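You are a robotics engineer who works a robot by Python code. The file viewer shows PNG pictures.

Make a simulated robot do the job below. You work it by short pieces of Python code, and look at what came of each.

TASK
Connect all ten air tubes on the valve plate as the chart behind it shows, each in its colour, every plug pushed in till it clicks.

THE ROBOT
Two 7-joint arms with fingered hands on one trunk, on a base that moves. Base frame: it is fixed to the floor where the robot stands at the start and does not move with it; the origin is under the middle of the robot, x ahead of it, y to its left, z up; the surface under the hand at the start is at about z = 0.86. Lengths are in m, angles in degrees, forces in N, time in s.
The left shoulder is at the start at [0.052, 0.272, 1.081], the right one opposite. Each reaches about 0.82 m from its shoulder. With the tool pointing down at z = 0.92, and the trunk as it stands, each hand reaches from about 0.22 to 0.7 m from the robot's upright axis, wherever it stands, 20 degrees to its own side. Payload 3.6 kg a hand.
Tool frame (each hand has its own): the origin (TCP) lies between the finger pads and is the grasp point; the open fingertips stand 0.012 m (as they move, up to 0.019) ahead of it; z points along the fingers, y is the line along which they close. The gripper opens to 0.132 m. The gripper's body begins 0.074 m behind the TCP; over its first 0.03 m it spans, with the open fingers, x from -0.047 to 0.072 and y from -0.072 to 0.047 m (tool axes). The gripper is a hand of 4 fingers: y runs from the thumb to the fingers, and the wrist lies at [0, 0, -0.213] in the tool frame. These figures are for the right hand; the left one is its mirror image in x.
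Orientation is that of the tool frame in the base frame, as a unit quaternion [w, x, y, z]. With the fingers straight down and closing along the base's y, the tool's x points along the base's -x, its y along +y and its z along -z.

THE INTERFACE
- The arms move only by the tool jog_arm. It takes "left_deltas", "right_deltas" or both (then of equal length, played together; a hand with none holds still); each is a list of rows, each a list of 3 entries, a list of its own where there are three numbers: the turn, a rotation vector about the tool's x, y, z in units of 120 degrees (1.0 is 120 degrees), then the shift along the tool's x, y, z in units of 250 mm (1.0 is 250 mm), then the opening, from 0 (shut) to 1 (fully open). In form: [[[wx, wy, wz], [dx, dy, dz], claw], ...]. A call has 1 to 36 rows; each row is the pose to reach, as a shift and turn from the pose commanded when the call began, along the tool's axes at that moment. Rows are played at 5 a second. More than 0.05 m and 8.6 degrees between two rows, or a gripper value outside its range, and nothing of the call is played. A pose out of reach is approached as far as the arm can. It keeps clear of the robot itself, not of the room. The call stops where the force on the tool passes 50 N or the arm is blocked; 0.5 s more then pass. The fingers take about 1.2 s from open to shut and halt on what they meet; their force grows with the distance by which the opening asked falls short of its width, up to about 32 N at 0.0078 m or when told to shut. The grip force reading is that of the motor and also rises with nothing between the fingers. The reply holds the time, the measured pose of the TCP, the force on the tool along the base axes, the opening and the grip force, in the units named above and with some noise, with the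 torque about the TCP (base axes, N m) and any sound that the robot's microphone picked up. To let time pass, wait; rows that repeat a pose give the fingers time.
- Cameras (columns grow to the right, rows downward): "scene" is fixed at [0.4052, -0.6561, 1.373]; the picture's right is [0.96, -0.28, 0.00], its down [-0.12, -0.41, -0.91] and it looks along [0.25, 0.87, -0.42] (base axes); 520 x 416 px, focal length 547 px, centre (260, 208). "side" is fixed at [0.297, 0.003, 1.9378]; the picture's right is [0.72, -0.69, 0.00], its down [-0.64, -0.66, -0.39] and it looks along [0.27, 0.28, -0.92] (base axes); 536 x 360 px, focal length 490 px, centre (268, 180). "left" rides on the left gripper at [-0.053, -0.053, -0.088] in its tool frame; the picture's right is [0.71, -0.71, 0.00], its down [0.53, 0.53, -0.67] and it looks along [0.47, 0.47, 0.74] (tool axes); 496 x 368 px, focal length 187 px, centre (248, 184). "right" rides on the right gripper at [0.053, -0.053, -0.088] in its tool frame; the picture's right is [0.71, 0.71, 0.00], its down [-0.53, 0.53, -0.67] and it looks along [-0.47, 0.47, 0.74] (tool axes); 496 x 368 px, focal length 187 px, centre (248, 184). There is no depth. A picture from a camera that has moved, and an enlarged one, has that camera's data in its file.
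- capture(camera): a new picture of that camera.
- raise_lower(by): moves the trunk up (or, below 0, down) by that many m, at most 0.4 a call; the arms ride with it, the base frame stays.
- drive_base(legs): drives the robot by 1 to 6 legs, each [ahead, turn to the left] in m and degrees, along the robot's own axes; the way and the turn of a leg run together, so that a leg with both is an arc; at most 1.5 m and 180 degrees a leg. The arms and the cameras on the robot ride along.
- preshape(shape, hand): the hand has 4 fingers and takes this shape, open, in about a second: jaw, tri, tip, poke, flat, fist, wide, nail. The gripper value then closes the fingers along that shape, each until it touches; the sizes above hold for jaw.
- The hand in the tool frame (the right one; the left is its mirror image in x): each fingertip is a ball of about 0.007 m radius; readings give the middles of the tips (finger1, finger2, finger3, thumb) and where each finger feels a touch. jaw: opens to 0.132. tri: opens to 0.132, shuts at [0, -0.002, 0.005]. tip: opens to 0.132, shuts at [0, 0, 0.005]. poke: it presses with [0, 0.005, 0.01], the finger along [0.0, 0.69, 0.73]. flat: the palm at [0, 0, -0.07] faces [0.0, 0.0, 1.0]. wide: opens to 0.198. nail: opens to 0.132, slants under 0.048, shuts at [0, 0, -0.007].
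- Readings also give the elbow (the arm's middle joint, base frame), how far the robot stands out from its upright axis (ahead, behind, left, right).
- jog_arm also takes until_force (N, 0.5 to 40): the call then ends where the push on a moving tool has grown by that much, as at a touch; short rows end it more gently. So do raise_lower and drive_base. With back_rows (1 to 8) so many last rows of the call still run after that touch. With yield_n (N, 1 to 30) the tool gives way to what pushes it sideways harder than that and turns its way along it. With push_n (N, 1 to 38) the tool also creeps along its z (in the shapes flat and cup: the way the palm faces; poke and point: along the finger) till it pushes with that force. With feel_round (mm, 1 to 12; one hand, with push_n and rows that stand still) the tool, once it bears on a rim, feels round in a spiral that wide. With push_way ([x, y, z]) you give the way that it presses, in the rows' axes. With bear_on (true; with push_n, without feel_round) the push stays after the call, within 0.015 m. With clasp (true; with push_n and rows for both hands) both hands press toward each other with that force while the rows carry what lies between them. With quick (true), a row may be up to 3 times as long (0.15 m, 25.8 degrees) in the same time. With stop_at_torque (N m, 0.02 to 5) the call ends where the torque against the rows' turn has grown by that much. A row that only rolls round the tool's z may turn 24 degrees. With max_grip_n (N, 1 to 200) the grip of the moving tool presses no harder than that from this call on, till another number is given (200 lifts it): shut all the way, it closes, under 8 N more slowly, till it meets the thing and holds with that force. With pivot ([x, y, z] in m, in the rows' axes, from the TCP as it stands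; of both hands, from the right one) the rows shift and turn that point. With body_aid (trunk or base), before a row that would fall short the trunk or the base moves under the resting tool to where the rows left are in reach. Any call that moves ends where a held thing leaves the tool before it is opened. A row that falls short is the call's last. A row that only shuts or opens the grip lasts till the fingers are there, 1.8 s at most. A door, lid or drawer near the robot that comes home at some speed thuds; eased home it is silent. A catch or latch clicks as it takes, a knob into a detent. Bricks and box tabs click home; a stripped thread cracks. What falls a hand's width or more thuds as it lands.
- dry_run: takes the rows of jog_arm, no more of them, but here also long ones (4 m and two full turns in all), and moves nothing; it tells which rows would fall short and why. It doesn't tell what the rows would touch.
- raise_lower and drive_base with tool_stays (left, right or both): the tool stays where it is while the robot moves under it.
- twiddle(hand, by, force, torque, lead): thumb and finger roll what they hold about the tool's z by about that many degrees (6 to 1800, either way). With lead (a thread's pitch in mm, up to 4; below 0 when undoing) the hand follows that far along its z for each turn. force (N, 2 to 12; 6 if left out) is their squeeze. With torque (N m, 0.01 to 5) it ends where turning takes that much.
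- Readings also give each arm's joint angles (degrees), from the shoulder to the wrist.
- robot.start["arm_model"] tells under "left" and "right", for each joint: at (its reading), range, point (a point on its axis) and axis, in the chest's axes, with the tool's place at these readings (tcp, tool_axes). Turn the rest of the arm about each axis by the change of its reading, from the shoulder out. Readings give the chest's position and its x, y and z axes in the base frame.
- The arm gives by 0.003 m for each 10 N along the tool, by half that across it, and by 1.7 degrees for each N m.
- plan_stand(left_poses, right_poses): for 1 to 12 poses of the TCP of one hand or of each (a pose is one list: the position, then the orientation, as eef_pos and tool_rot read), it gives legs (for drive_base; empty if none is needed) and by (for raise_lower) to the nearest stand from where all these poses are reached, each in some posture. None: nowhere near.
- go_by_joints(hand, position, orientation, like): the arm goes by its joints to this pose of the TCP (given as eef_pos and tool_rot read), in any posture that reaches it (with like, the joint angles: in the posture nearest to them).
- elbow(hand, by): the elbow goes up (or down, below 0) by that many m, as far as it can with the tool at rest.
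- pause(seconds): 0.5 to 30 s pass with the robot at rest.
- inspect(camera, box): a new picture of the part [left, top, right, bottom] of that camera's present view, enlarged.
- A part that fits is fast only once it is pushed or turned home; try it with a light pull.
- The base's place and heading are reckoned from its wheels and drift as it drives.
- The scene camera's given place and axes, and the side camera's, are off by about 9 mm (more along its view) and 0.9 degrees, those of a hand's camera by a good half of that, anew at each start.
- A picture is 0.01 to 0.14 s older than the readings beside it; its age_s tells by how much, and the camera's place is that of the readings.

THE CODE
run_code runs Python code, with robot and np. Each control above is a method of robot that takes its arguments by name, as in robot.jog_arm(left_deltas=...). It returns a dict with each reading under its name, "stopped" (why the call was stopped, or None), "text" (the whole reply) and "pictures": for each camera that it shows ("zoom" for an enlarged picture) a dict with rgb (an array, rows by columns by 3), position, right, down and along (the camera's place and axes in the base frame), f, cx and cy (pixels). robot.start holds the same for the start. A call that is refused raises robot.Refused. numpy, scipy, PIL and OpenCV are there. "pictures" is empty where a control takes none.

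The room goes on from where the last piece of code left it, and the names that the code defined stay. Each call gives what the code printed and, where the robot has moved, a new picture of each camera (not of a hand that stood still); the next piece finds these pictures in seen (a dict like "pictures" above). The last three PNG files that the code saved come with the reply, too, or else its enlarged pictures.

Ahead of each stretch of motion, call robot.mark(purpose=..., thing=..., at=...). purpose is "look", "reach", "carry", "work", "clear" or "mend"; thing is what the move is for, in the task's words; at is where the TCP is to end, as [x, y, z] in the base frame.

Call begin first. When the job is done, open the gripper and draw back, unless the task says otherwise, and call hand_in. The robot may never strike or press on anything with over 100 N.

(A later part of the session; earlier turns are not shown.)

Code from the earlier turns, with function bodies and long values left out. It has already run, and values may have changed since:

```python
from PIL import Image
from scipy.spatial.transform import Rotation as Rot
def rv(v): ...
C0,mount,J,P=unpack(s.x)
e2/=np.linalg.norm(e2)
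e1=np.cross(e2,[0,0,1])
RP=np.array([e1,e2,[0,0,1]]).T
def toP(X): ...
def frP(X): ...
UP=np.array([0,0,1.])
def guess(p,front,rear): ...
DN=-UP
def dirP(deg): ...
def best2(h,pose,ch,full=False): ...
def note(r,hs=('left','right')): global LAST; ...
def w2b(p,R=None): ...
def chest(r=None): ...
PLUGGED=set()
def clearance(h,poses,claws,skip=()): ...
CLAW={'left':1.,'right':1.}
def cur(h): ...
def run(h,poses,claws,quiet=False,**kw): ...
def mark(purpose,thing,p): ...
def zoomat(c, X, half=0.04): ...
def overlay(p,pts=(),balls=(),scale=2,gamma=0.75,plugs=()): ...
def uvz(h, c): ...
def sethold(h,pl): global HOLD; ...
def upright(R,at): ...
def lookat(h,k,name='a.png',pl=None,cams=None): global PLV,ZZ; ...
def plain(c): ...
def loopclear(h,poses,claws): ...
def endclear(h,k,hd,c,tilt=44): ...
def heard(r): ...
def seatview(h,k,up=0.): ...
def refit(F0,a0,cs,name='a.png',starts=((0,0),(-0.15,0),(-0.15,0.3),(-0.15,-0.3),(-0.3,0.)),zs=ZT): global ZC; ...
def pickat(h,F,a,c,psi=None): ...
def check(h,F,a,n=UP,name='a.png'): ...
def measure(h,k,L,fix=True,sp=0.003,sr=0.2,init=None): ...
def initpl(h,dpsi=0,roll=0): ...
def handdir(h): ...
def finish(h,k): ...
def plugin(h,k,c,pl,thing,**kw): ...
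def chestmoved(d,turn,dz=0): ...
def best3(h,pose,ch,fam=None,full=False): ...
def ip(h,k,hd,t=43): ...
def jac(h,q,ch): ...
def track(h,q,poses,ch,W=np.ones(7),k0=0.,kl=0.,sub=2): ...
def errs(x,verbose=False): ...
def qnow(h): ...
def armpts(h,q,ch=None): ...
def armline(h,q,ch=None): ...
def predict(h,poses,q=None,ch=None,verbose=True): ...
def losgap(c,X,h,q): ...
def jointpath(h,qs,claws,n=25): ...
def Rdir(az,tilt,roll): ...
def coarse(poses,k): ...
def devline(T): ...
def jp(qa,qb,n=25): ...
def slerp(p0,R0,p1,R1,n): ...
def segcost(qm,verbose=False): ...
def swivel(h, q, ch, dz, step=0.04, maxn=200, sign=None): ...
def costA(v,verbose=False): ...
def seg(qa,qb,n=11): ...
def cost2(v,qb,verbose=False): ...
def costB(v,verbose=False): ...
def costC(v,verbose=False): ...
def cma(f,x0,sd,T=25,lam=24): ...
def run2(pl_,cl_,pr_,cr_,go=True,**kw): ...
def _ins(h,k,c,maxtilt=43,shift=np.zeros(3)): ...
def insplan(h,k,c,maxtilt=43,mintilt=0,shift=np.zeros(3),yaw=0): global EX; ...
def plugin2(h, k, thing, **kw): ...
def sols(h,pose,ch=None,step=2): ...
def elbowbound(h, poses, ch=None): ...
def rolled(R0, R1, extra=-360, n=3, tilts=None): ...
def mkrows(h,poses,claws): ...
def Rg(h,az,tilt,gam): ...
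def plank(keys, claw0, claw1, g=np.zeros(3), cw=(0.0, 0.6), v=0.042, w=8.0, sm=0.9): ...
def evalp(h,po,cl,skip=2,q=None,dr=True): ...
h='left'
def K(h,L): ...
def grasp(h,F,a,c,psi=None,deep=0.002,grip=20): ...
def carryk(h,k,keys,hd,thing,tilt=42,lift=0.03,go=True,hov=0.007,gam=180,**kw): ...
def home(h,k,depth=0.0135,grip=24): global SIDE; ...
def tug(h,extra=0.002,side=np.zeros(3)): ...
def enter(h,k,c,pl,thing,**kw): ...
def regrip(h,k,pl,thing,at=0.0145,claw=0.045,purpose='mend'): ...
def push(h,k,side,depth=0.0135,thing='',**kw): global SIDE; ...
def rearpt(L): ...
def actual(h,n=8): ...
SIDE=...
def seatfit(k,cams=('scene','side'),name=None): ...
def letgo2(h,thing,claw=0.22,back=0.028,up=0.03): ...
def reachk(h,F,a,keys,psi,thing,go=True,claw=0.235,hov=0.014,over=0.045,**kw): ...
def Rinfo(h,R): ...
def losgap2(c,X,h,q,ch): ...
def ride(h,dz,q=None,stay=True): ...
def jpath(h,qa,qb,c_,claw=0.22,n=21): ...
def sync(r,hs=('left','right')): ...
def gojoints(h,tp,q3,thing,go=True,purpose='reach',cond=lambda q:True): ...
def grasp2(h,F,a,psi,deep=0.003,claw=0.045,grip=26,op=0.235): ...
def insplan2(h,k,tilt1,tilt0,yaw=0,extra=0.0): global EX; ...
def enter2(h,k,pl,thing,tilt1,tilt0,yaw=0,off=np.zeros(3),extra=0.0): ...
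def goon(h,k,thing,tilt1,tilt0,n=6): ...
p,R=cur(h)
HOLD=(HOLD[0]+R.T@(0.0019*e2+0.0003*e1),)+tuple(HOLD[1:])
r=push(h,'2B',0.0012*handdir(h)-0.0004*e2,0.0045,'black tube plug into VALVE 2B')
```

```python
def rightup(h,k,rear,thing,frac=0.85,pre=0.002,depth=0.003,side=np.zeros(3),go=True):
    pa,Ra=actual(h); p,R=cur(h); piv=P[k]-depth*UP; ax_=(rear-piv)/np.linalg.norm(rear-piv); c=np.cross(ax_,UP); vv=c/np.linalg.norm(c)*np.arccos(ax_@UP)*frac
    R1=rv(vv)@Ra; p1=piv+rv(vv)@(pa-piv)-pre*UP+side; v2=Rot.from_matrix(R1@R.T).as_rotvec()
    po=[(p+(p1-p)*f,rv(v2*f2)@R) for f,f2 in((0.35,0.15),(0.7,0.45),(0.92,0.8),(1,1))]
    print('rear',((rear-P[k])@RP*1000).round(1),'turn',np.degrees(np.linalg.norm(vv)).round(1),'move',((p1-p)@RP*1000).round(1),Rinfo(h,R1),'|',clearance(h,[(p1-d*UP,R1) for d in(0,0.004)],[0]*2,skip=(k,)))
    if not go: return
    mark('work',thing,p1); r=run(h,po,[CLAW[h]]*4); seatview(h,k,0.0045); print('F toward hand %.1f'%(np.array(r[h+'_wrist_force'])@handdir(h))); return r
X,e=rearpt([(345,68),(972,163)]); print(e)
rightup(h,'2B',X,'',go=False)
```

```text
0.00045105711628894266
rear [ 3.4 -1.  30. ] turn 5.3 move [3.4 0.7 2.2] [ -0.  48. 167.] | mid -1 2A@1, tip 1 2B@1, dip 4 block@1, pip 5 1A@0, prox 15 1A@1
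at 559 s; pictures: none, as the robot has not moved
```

```python
r=rightup(h,'2B',X,'black tube plug into VALVE 2B',frac=1.0,side=0.0008*handdir(h))
```

```text
rear [ 3.4 -1.  30. ] turn 6.2 move [2.3 0.8 2. ] [ -1.  49. 167.] | mid -1 2A@1, tip 2 2B@1, dip 4 block@1, pip 4 block@1, prox 16 1A@0
t 562.9 stop None | F [-0.6 -0.9  4.1] w 0.019 grip 26.0 | q [66.3, 28.6, -100.3, 90.7, 13.5, -67.8, 80.6] elbow [-0.17  0.2   1.23]
   > left_touch: [-, [0.0042, 0.0087, 0.0077], [0.0126, 0.0027, 0.0083], -]
   > left joints allow a turn about the tool's z of: [300.0, -170.0]
   cmd-aim mm [ 0.  -0.1 -0.1] read-cmd [0.9 0.3 0.8]
F toward hand 0.6
at 564 s; pictures: scene, left, side, a.png
```

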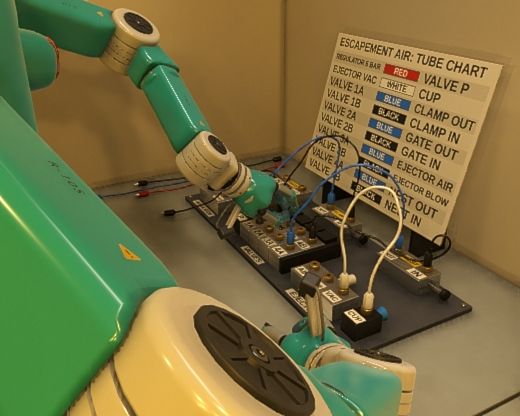

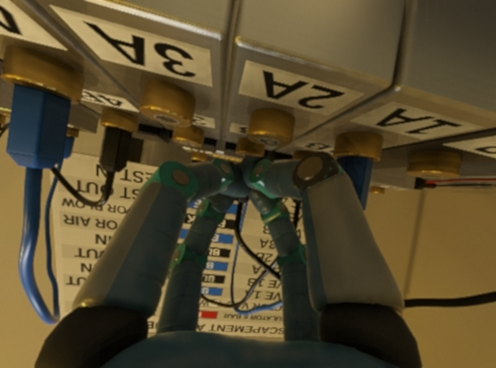

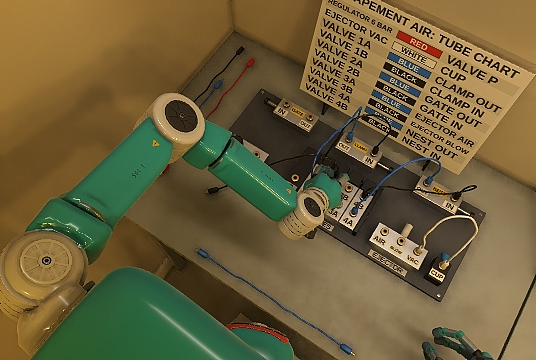

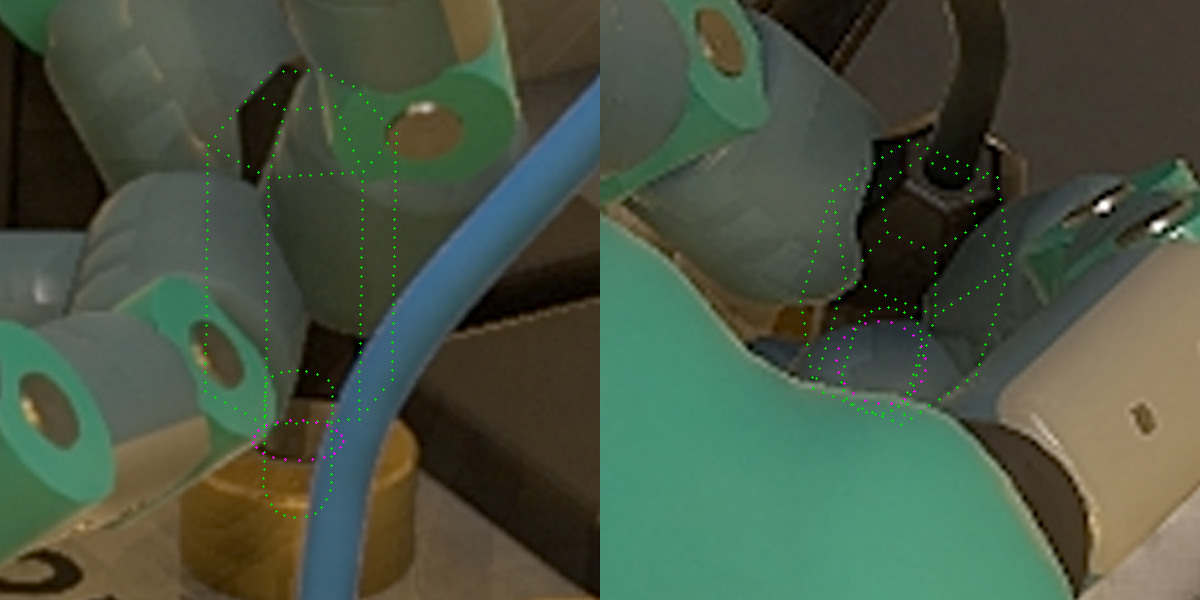

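```python
def push2(h,k,side,depth,thing,steep=0.,**kw):
    global SIDE; p,R=cur(h); n=int(round(depth/0.0015)); SIDE=side; u_,v_,z_=uvz(h,0); g=-0.0105*u_+0.007*z_; ax=np.cross(R[:,2],DN); ax/=np.linalg.norm(ax); po=[]
    for i in range(1,n+1):
        R_=rv(ax*np.radians(steep)*np.clip((i/n-0.4)/0.6,0,1))@R; po.append((p+R@g-R_@g-depth*(i/n)*UP+min(1,2*i/n)*side,R_))
    mark('work',thing,po[-1][0]); r=run(h,po+[po[-1]],[CLAW[h]]*(n+1),until_force=24,**kw); print('   tips',r[h+'_fingertips'],'F toward hand %.1f'%(np.array(r[h+'_wrist_force'])@handdir(h))); return r
CLAW[h]=0
r=push2(h,'2B',0.0022*handdir(h)-0.0003*e2,0.013,'black tube plug into VALVE 2B',3.5,max_grip_n=200); seatview(h,'2B')
```

```text
t 566.5 stop None | F [ 2.4 -0.2 16.5] w 0.0156 grip 31.9 | q [66.9, 28.1, -100.5, 89.2, 16.9, -65.9, 79.5] elbow [-0.17  0.19  1.23]
   > left_touch: [-, [0.0041, 0.0098, 0.0073], [0.0129, 0.0026, 0.0072], -]
   > left joints allow a turn about the tool's z of: [290.0, -170.0]
   > heard: snap
   cmd-aim mm [-0.   0.   0.3] read-cmd [ 1.8 -1.5  8.8]
   tips [[0.016, -0.0006, -0.0163], [-0.0004, 0.0096, 0.0035], [0.0148, -0.0001, 0.0038], [-0.0004, 0.0007, -0.0044]] F toward hand -2.4
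at 568 s; pictures: scene, left, side, a.png
```

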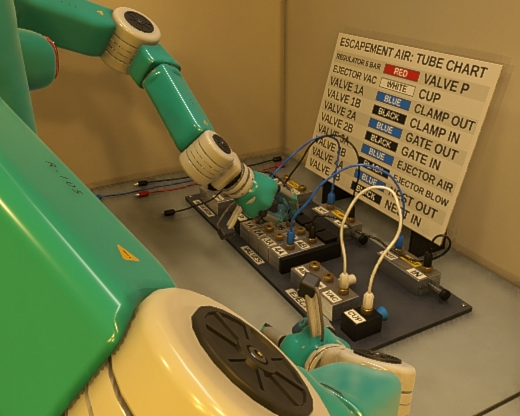

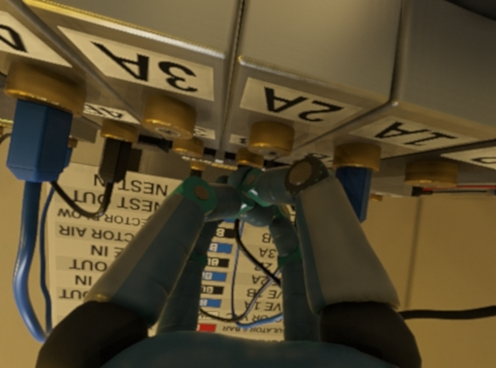

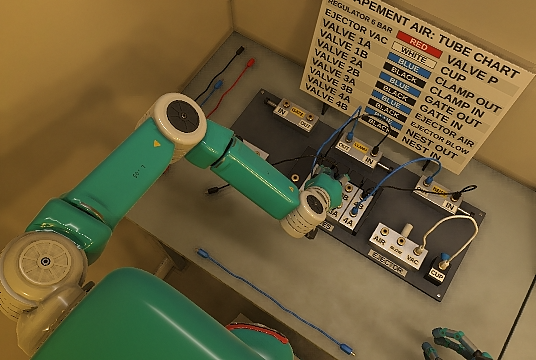

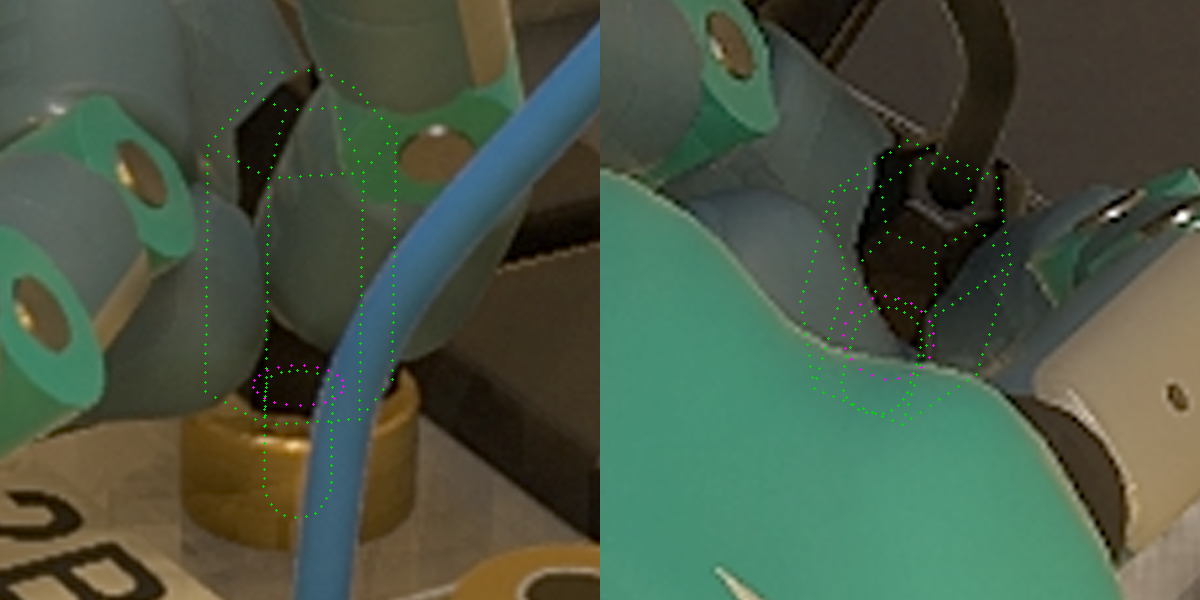

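```python
r=letgo2(h,'black tube plug in VALVE 2B',claw=0.2,back=0.04,up=0.035); PLUGGED.add('2B'); seatfit('2B',('scene','side','left'),'c.png')
F0,yw=guess(plain('side'),(207,192),(217,189)); a0=np.array([np.cos(yw),np.sin(yw),0])
F,a,n=refit(F0,a0,('scene','side'))
z2=zoomat('scene',frP([0.0,0.03,0.96]),0.13); Image.fromarray(overlay(z2,scale=2,gamma=0.6)).save('b.png')
```

```text
t 570.4 stop None | F [-0.6  0.1  0.4] w 0.0269 grip 0.0 | q [69.5, 31.9, -100.0, 103.5, 19.0, -75.4, 81.6] elbow [-0.16  0.22  1.25]
   > left joints allow a turn about the tool's z of: [300.0, -170.0]
   cmd-aim mm [-0.1 -0.   0. ] read-cmd [-0.7 -1.3 -0.1]
2B height mm -0.03 lean deg [ 0.7 -0.7] off [0.54 0.11] score 0.37
front [-0.1247  0.1975  0.866 ] yaw 134.3 pitch -15.8 roll 0.0 score 0.477
at 570 s; pictures: scene, left, side, c.png, a.png, b.png
```

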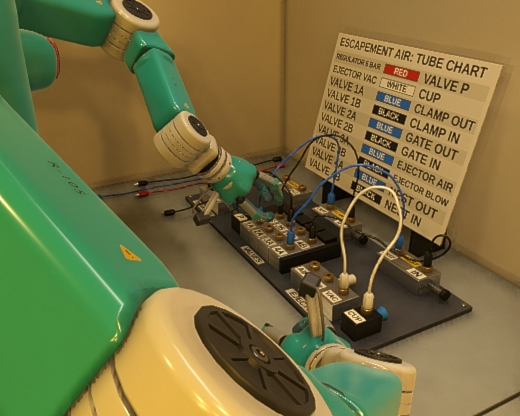

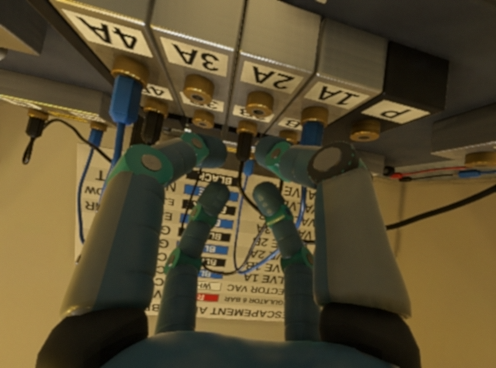

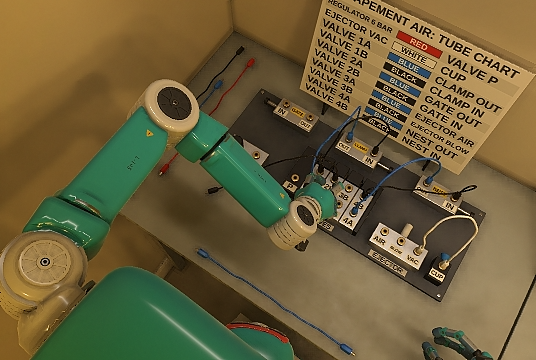

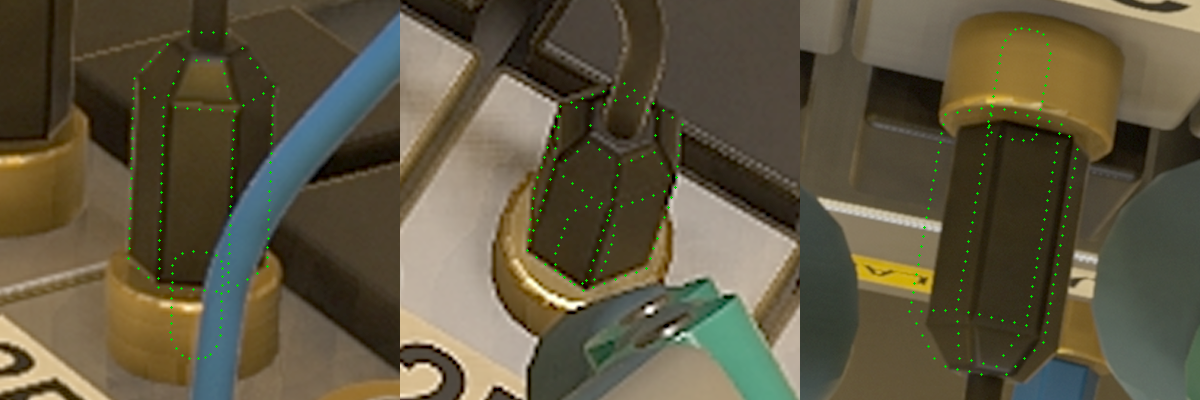

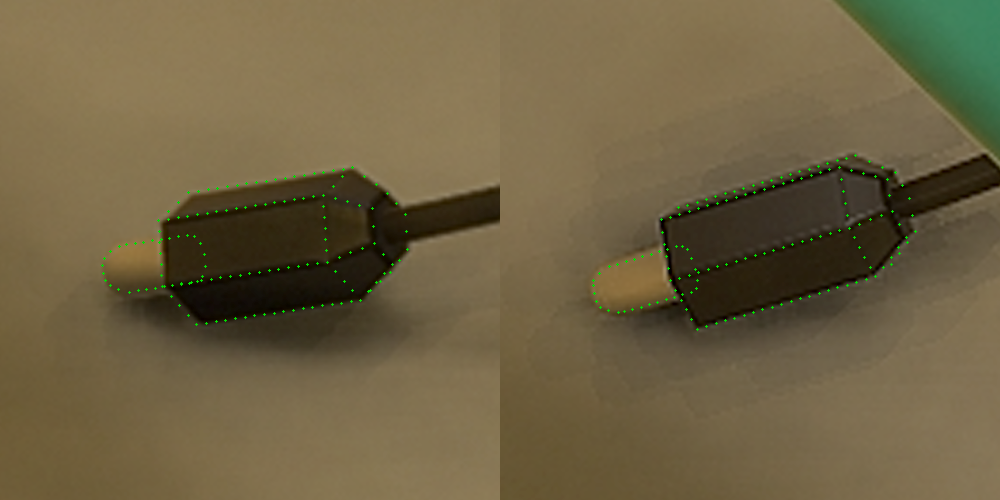

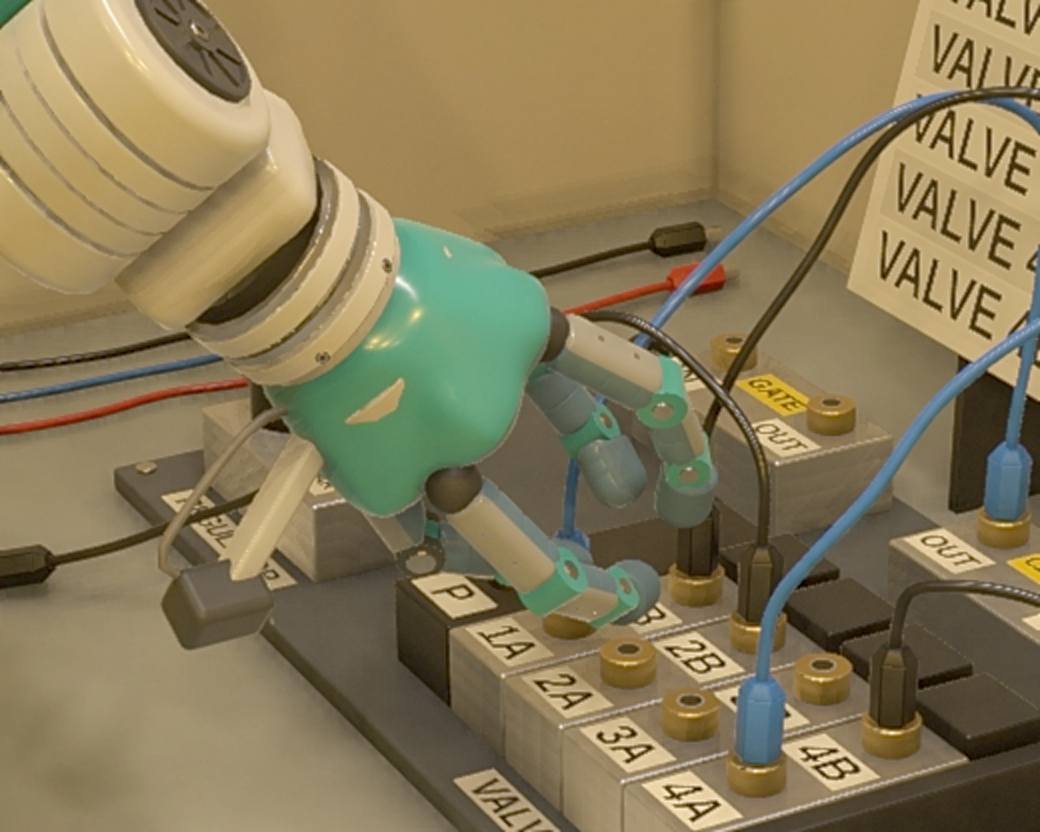

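```python
print(Rinfo(h,cur(h)[1]),toP(cur(h)[0]).round(3))
Ff=F.copy(); af=a-a[2]*UP; af/=np.linalg.norm(af)
keys=[(-0.06,-0.045,0.985,5,38,175),(-0.095,0.02,1.03,70,15,245),(-0.11,0.13,0.99,132,38,358)]
po,Q=reachk(h,Ff,af,keys,50,'',go=False,hov=0.02); print(np.degrees(Q[::3]).round())
for hd in(150,165,180,195): endclear(h,'GIN',dirP(hd),0,40)
```

```text
[ -0.  45. 167.] [-0.007 -0.041  0.954]
19 rows, step [0.041 7.529] tip 20 table@18 | 1A loop 20 dip@0
   model: end q [68, 40, -105, 76, 93, -88, -38] elbow [-0.17  0.26  1.26] maxY 0.261 minZ 1.251 margin 20 minq2 32 err 0.0 other arm 0.35 forearm-loop 0.083 1A
   elbow bound Y 0.283@16 | every row is in reach
[[  70.   32. -100.  106.   22.  -77.   80.]
 [  75.   37.  -93.  115.   46.  -84.   68.]
 [  78.   42.  -88.  110.   72.  -87.   49.]
 [  77.   45.  -89.  103.   85.  -88.   21.]
 [  77.   44.  -93.   94.   93.  -92.   -6.]
 [  75.   42. -100.   85.   95.  -94.  -30.]
 [  68.   40. -105.   76.   93.  -88.  -38.]]
GIN seated: tip 3 GIN@0, dip 5 block@0, mid 14 block@0 | loops clear | (57, array([ 57,  49, -84,  60,  99, -18, -59]), array([-0.21,  0.31,  1.23]))
GIN seated: tip 3 GIN@0, dip 5 block@0, cam 5 block@0, mid 14 block@0 | loops clear | (65, array([ 51,  48, -74,  67,  51, -27,  -8]), array([-0.22,  0.32,  1.21]))
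GIN seated: tip 3 GIN@0, dip 5 block@0, cam 8 block@0, mid 11 block@0 | loops clear | (67, array([ 52,  46, -74,  70,  34, -39,  20]), array([-0.22,  0.3 ,  1.21]))
GIN seated: tip 3 GIN@0, dip 5 block@0, mid 8 block@0, pip 16 block@0, cam 18 block@0 | loops clear | (63, array([ 54,  41, -74,  68,  29, -51,  36]), array([-0.21,  0.28,  1.2 ]))
at 570 s; pictures: scene, side
```

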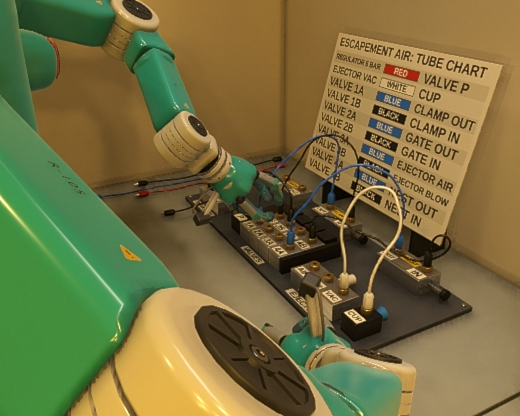

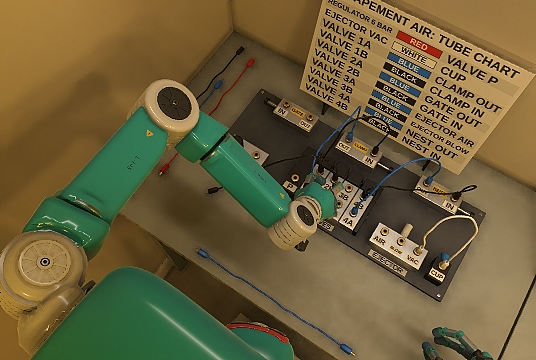

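```python
r=reachk(h,Ff,af,keys,50,'black tube 2B to GATE IN, free plug',hov=0.02)
F,a,n=refit(F,a,('scene',h),name='b.png')
F2,a2=check(h,F,a,n)
```

```text
19 rows, step [0.041 7.529] tip 20 table@18 | 1A loop 20 dip@0
   model: end q [68, 40, -105, 76, 93, -88, -38] elbow [-0.17  0.26  1.26] maxY 0.261 minZ 1.251 margin 20 minq2 32 err 0.0 other arm 0.35 forearm-loop 0.083 1A
   elbow bound Y 0.283@16 | every row is in reach
t 574.6 stop None | F [-0.6 -0.1 -0.2] w 0.0309 grip 0.0 | q [65.7, 41.0, -99.9, 76.1, 89.1, -91.8, -37.2] elbow [-0.18  0.27  1.25]
   > left joints allow a turn about the tool's z of: [130.0, -210.0]
   cmd-aim mm [ 0.  -0.  -0.1] read-cmd [-0.4  0.2  1. ]
front [-0.1246  0.197   0.866 ] yaw 134.6 pitch -16.6 roll -0.0 score 0.352
   moved mm [-0.  0.  0.] deg 0.1 score 0.344
at 575 s; pictures: scene, left, side, b.png, a.png
```

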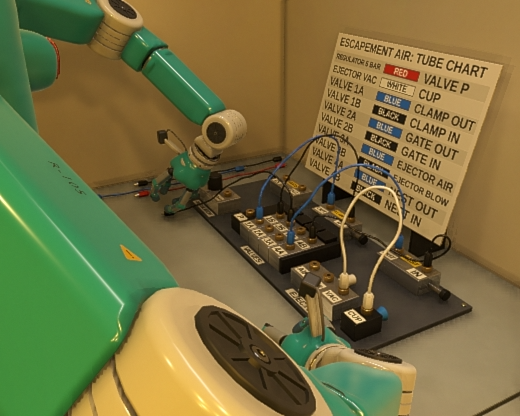

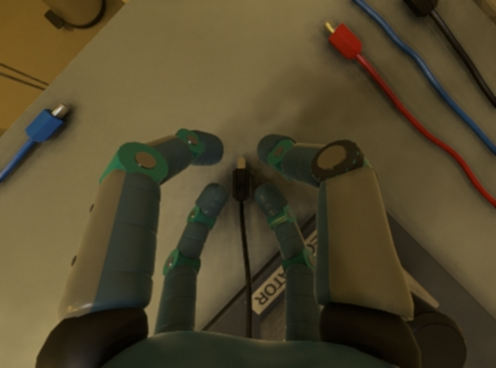

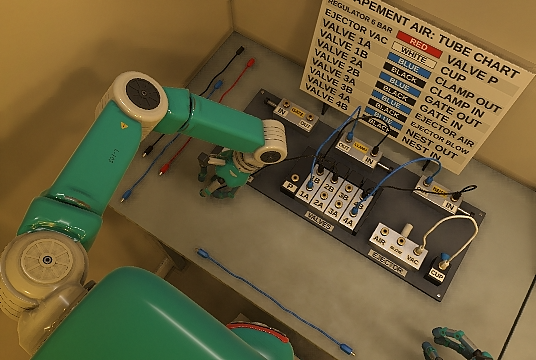

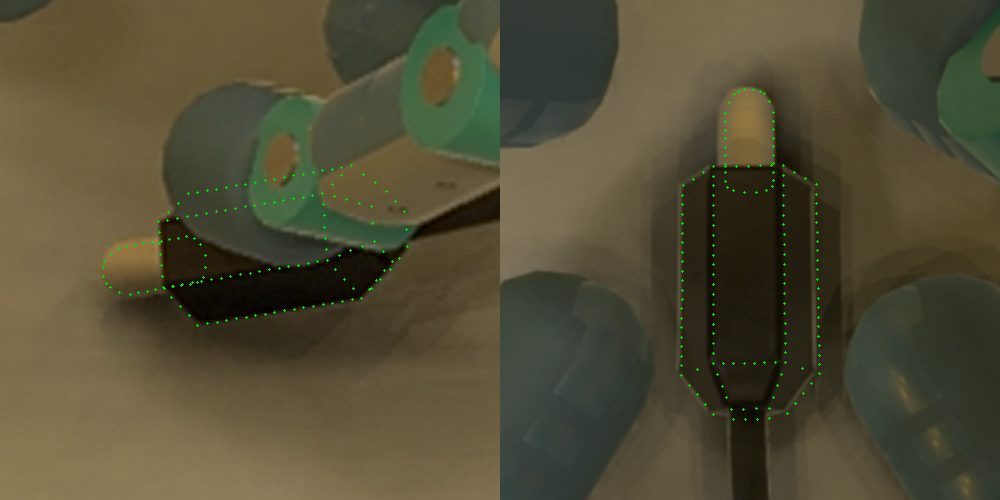

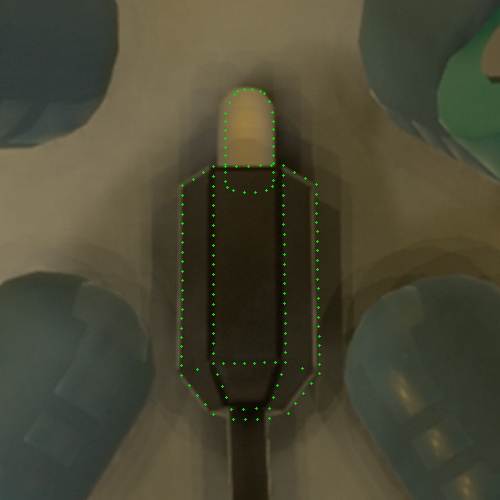

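```python
af=a2-a2[2]*UP; af/=np.linalg.norm(af)
r=grasp2(h,F2,af,50,deep=0.002,claw=0.055,grip=24)
```

```text
t 577.1 stop None | F [ 0.  -0.7  0.3] w 0.0242 grip 16.6 | q [64.1, 38.1, -101.5, 71.0, 89.2, -89.3, -38.8] elbow [-0.18  0.25  1.23]
   > left_touch: [[-0.006, -0.0024, 0.0034], [0.001, 0.0073, -0.0001], [0.0078, 0.0006, 0.0007], [-0.0011, -0.0077, 0.002]]
   > left joints allow a turn about the tool's z of: [130.0, -210.0]
   cmd-aim mm [0.1 0.  0.2] read-cmd [-0.1  0.3  2.3]
   tips [[-0.0104, -0.0004, 0.0012], [0.0, 0.0102, 0.0013], [0.0123, 0.0, 0.0012], [0.0, -0.0124, 0.0022]]
at 577 s; pictures: scene, left, side, a.png
```

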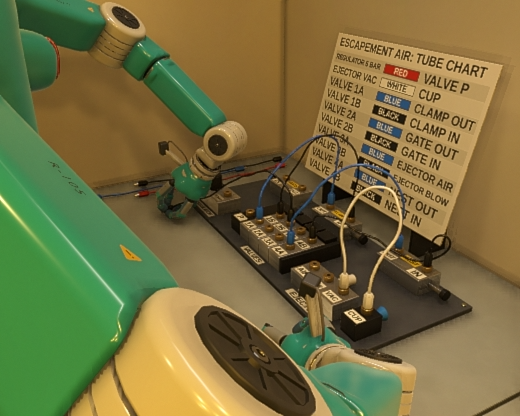

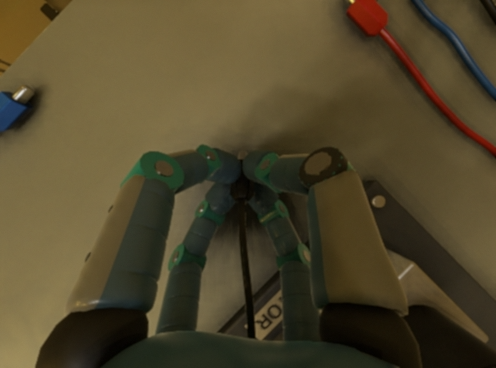

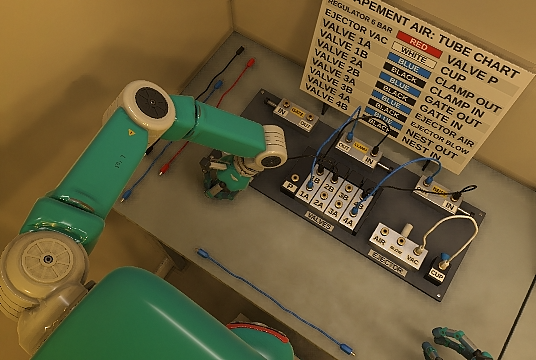

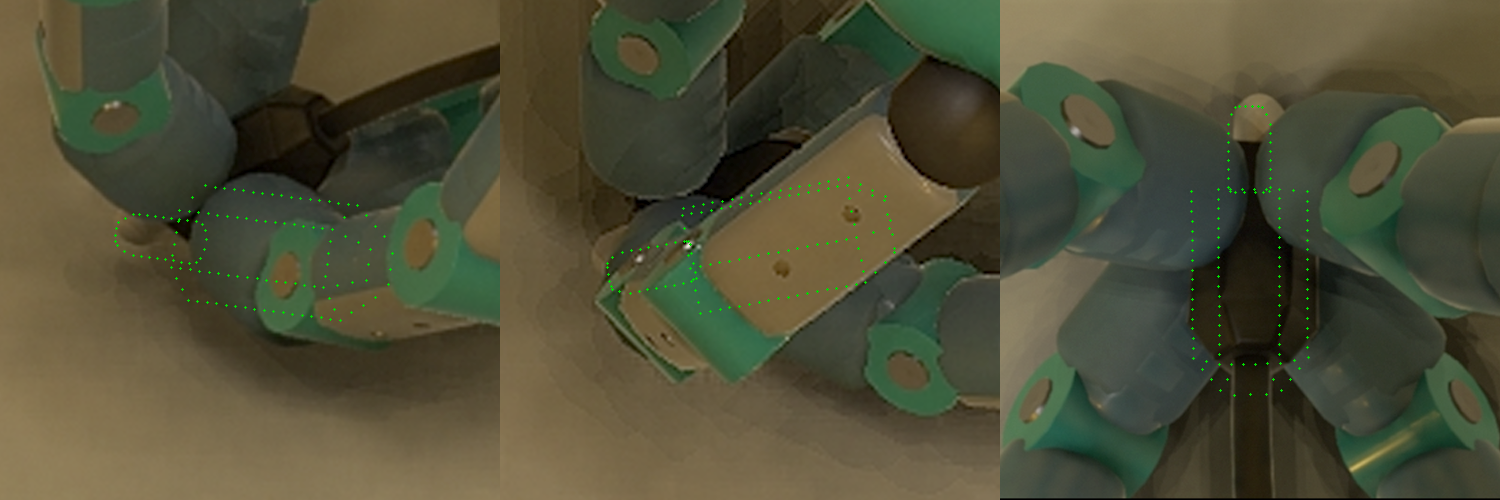

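```python
from PIL import Image
p,R=cur(h); print(toP(p),Rinfo(h,R))
zs=[zoomat(c,p,0.04) for c in ('left','scene','side')]
ims=[np.array(Image.fromarray(z['rgb']).resize((600,600),Image.LANCZOS)) for z in zs]
Image.fromarray(np.hstack(ims)).save('a.png')
a_=robot.capture(camera='scene')['pictures']['scene']['rgb']; b_=robot.capture(camera='side')['pictures']['side']['rgb']
Image.fromarray(a_).resize((1040,832),Image.LANCZOS).save('b.png');Image.fromarray(b_).resize((1072,720),Image.LANCZOS).save('c.png')
```

```text
[-0.11982438  0.19226992  0.87713818] [135.  40. 360.]
at 577 s; pictures: a.png, b.png, c.png
```

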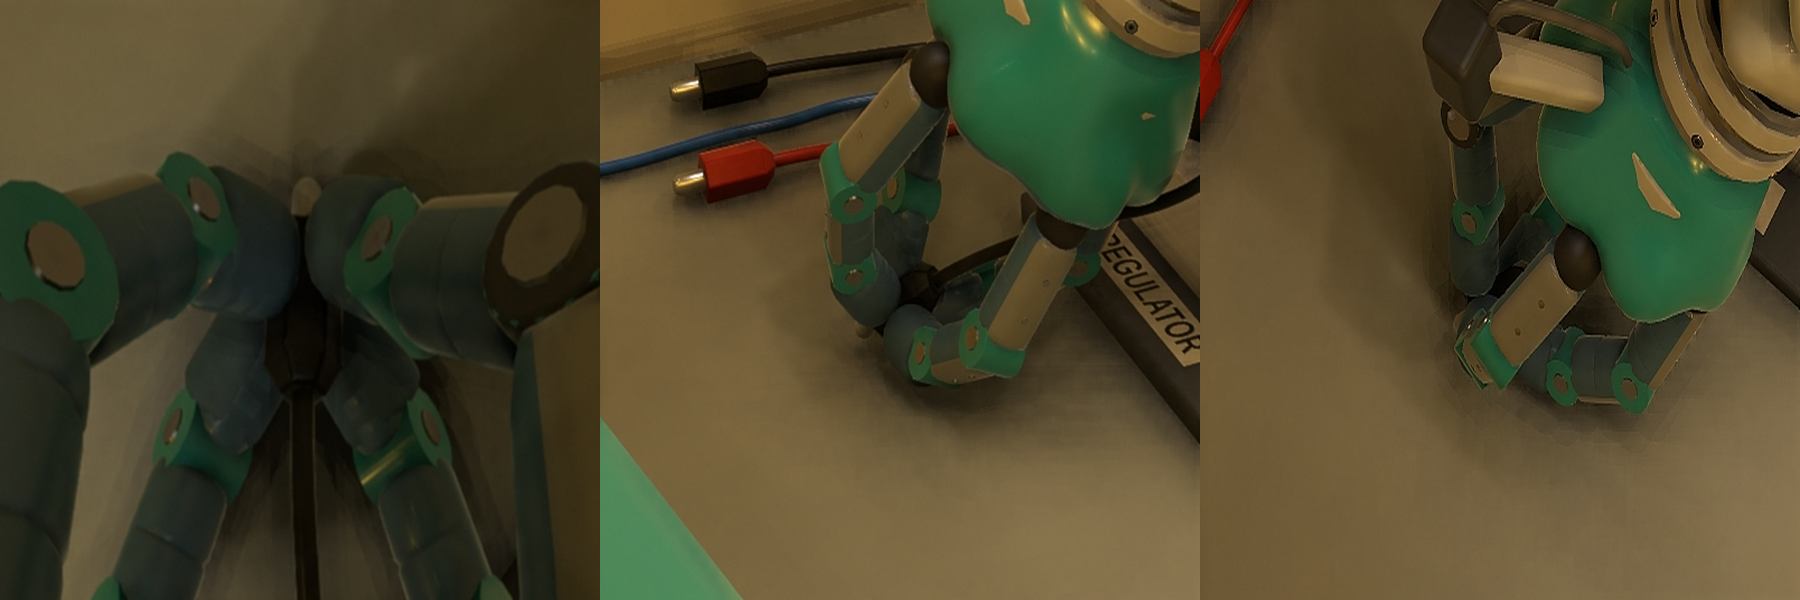

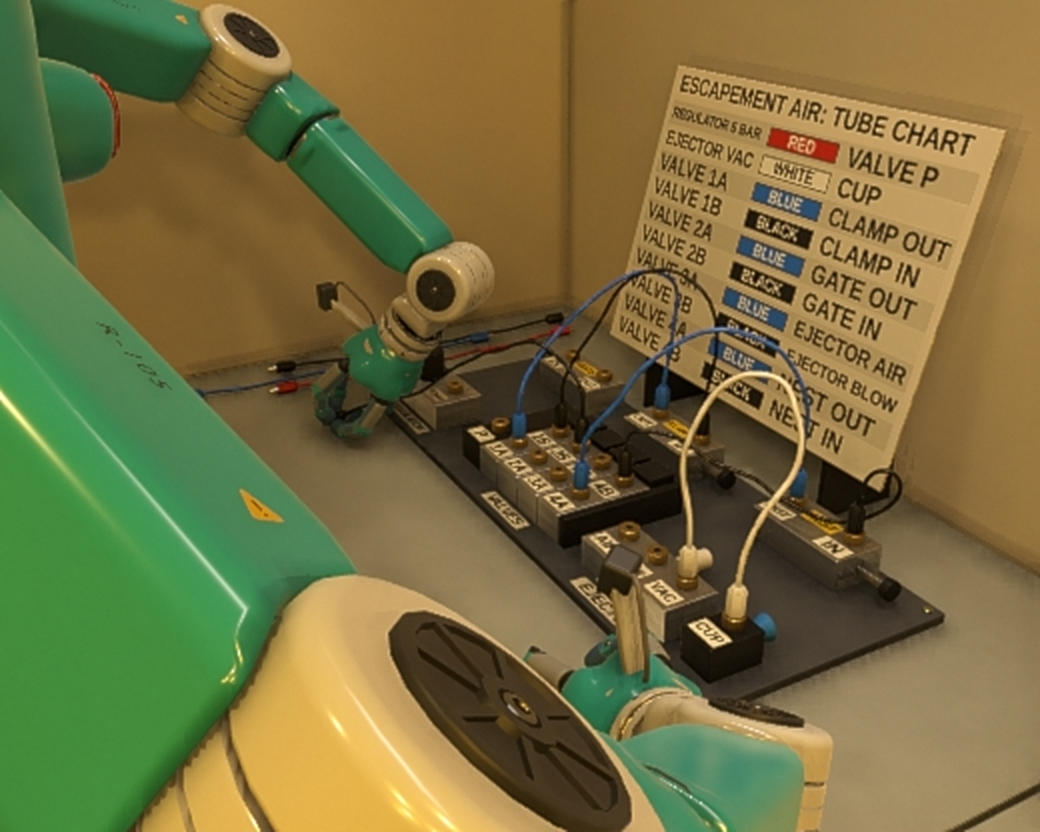

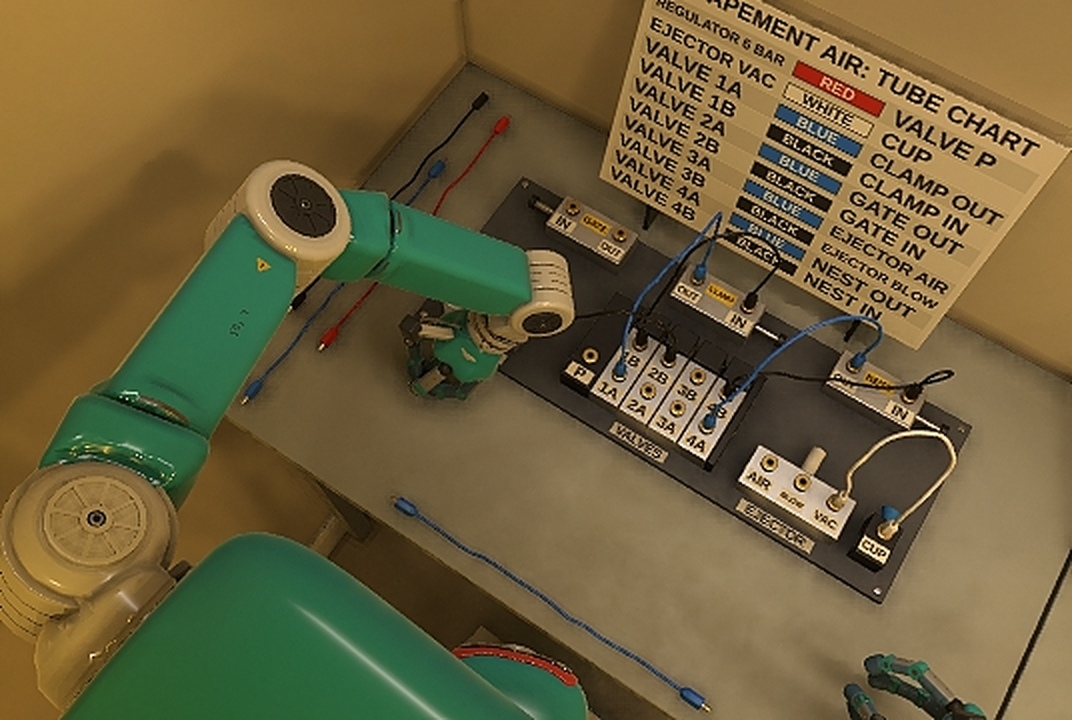

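```python
HOLD=(np.array([-0.003,-0.003,0.02]),np.array([-0.2,-0.2,0.96])/np.linalg.norm([-0.2,-0.2,0.96]),None)
a_=HOLD[1]; n_=np.array([-1,-1,0.]); n_=n_-a_*(n_@a_); HOLD=(HOLD[0],a_,n_/np.linalg.norm(n_))
lookat(h,'GIN'); print(LAST['left_fingertips'])
```

```text
[[-0.0104, -0.0004, 0.0012], [0.0, 0.0102, 0.0013], [0.0123, 0.0, 0.0012], [0.0, -0.0124, 0.0022]]
at 577 s; pictures: a.png
```

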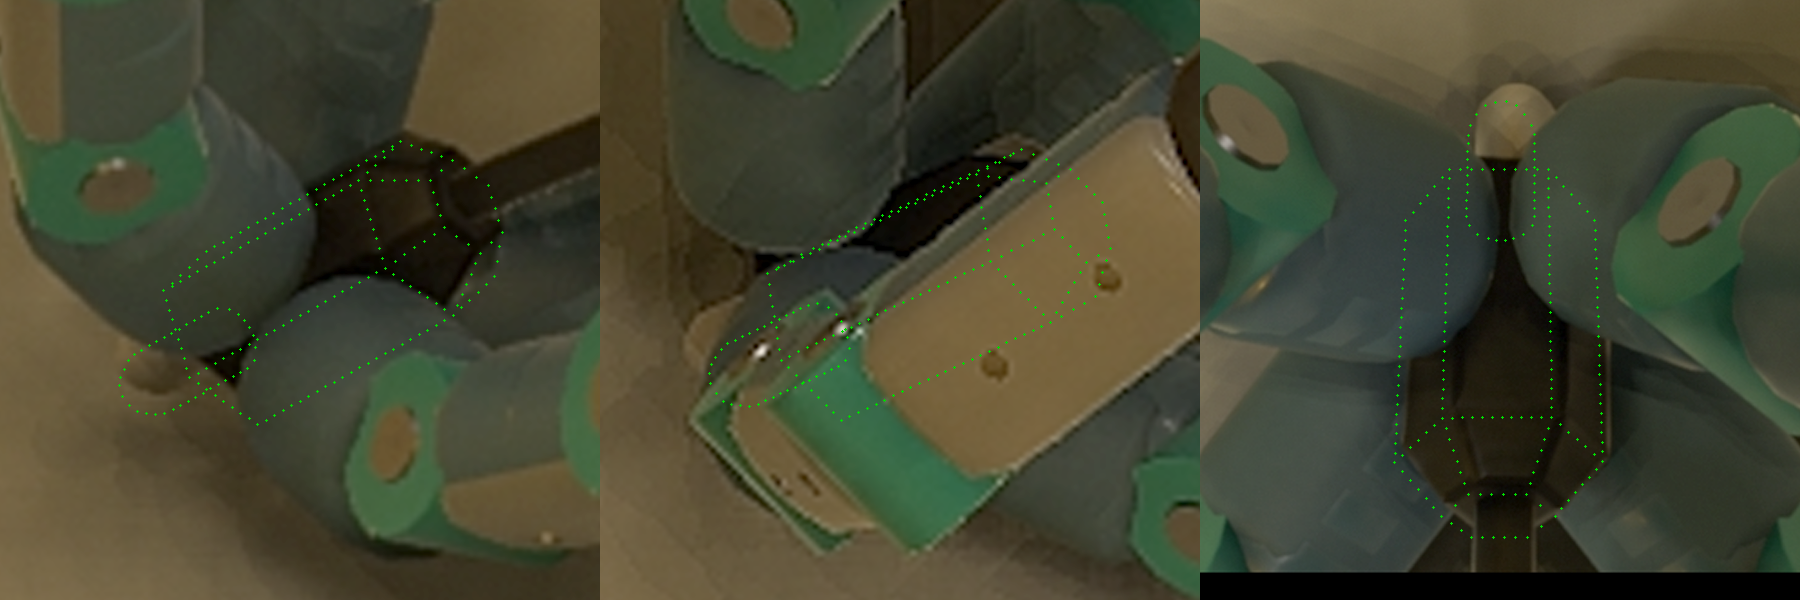

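```python
pl=measure(h,'GIN',[('pinsil',(122,360)),('pinsil',(150,394)),('rearc',(470,196)),('sil',(410,131)),('pinsil',(686,335)),('pinsil',(715,298)),('pinsil',(1515,83)),('pinsil',(1477,140)),('sil',(1405,420)),('sil',(1612,420)),('rear',(1482,480)),('rear',(1535,480)),('front',(1490,158))],fix=False)
sethold(h,pl); print(HOLD); u_,v_,z_=uvz(h,0); print('psi',np.degrees(np.arctan2(HOLD[1]@u_,HOLD[1]@z_)), 'side',np.degrees(np.arcsin(HOLD[1]@v_)),u_, [HOLD[0]@x for x in (u_,v_,z_)])
```

```text
res [-0.3  0.4 -0.5  0.   0.2  0.2  0.8  0.3  1.3  0.1 -0.  -0.1  0.1  0.3
  0.5 -0.3 -0.6] tip sd mm [0.3 0.3 0.3]
tip - port mm [-286.1   44.2  -43.8] axis [-0.553  0.641 -0.533]
(array([-0.00238096, -0.00569686,  0.02002356]), array([-0.17529482, -0.25411176,  0.95115663]), array([-0.57794646, -0.75556908, -0.30837194]))
psi 17.704565172648778 side 3.1948633422084756 [-0.70710678 -0.70710678  0.        ] [np.float64(0.005711881177499427), np.float64(0.0023446909984316555), np.float64(0.020023560296594717)]
at 577 s; pictures: a.png
```

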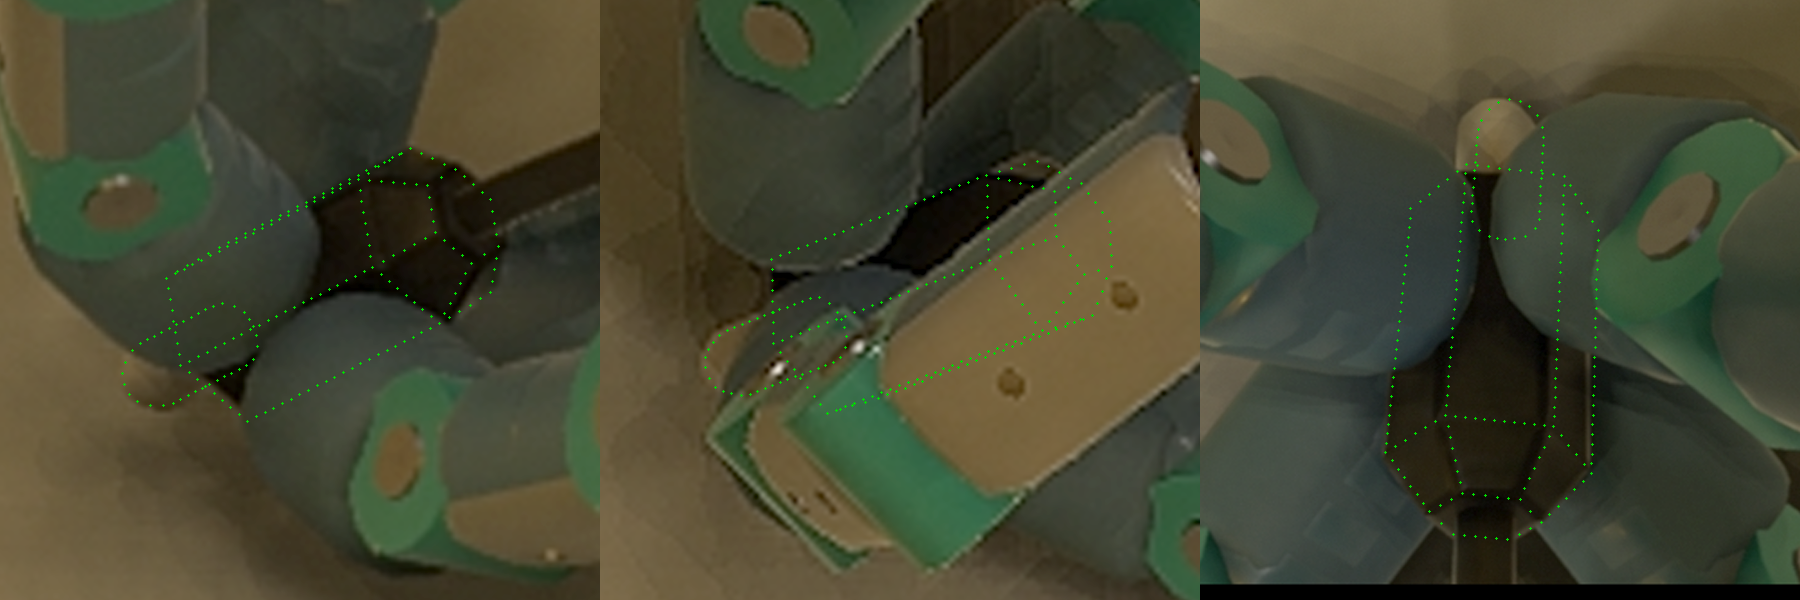

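```python
HOLD=(HOLD[0]-0.0005*v_,HOLD[1],HOLD[2])
def Rup(h,hd):
    R=upright(cur(h)[1],HOLD[1]); az=Rinfo(h,R)[0]; z=R[:,2]; az=np.degrees(np.arctan2(-z@e2,-z@e1)); return rv(UP*np.radians(hd-az))@R
for hd in (80,100,120,140,160):
    R1=Rup(h,hd); pp=(P['GIN']-0.01*UP-R1@HOLD[0],R1)
    print(hd,Rinfo(h,R1),clearance(h,[pp],[0],skip=('GIN',)),'|',loopclear(h,[pp],[0]),'|',best2(h,w2b(*pp),chest(),True),elbowbound(h,[pp]).round(3))
```

```text
80 [-100.   18.  170.] tip 2 GIN@0, pip 11 chart@0, dip 13 GIN@0, mid 16 chart@0, prox 18 chart@0 | loops clear | (-1, None, None) [[0.188 1.227]]
100 [-80.  18. 170.] tip 2 GIN@0, pip 6 chart@0, mid 12 chart@0, dip 13 GIN@0, prox 18 chart@0 | loops clear | (-1, None, None) [[0.188 1.227]]
120 [-60.  18. 170.] tip 2 GIN@0, pip 11 chart@0, dip 13 GIN@0, mid 15 chart@0 | loops clear | (-1, None, None) [[0.183 1.227]]
140 [-40.  18. 170.] tip 2 GIN@0, dip 13 GIN@0 | loops clear | (22, array([ 68,  31, -94,  25, 121, -50, -75]), array([-0.17,  0.21,  1.24])) [[0.211 1.193]]
160 [-20.  18. 170.] tip 2 GIN@0, dip 13 GIN@0 | loops clear | (35, array([ 69,  36, -94,  38, 105, -44, -39]), array([-0.17,  0.23,  1.25])) [[0.235 1.161]]
at 577 s; pictures: none, as the robot has not moved
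```

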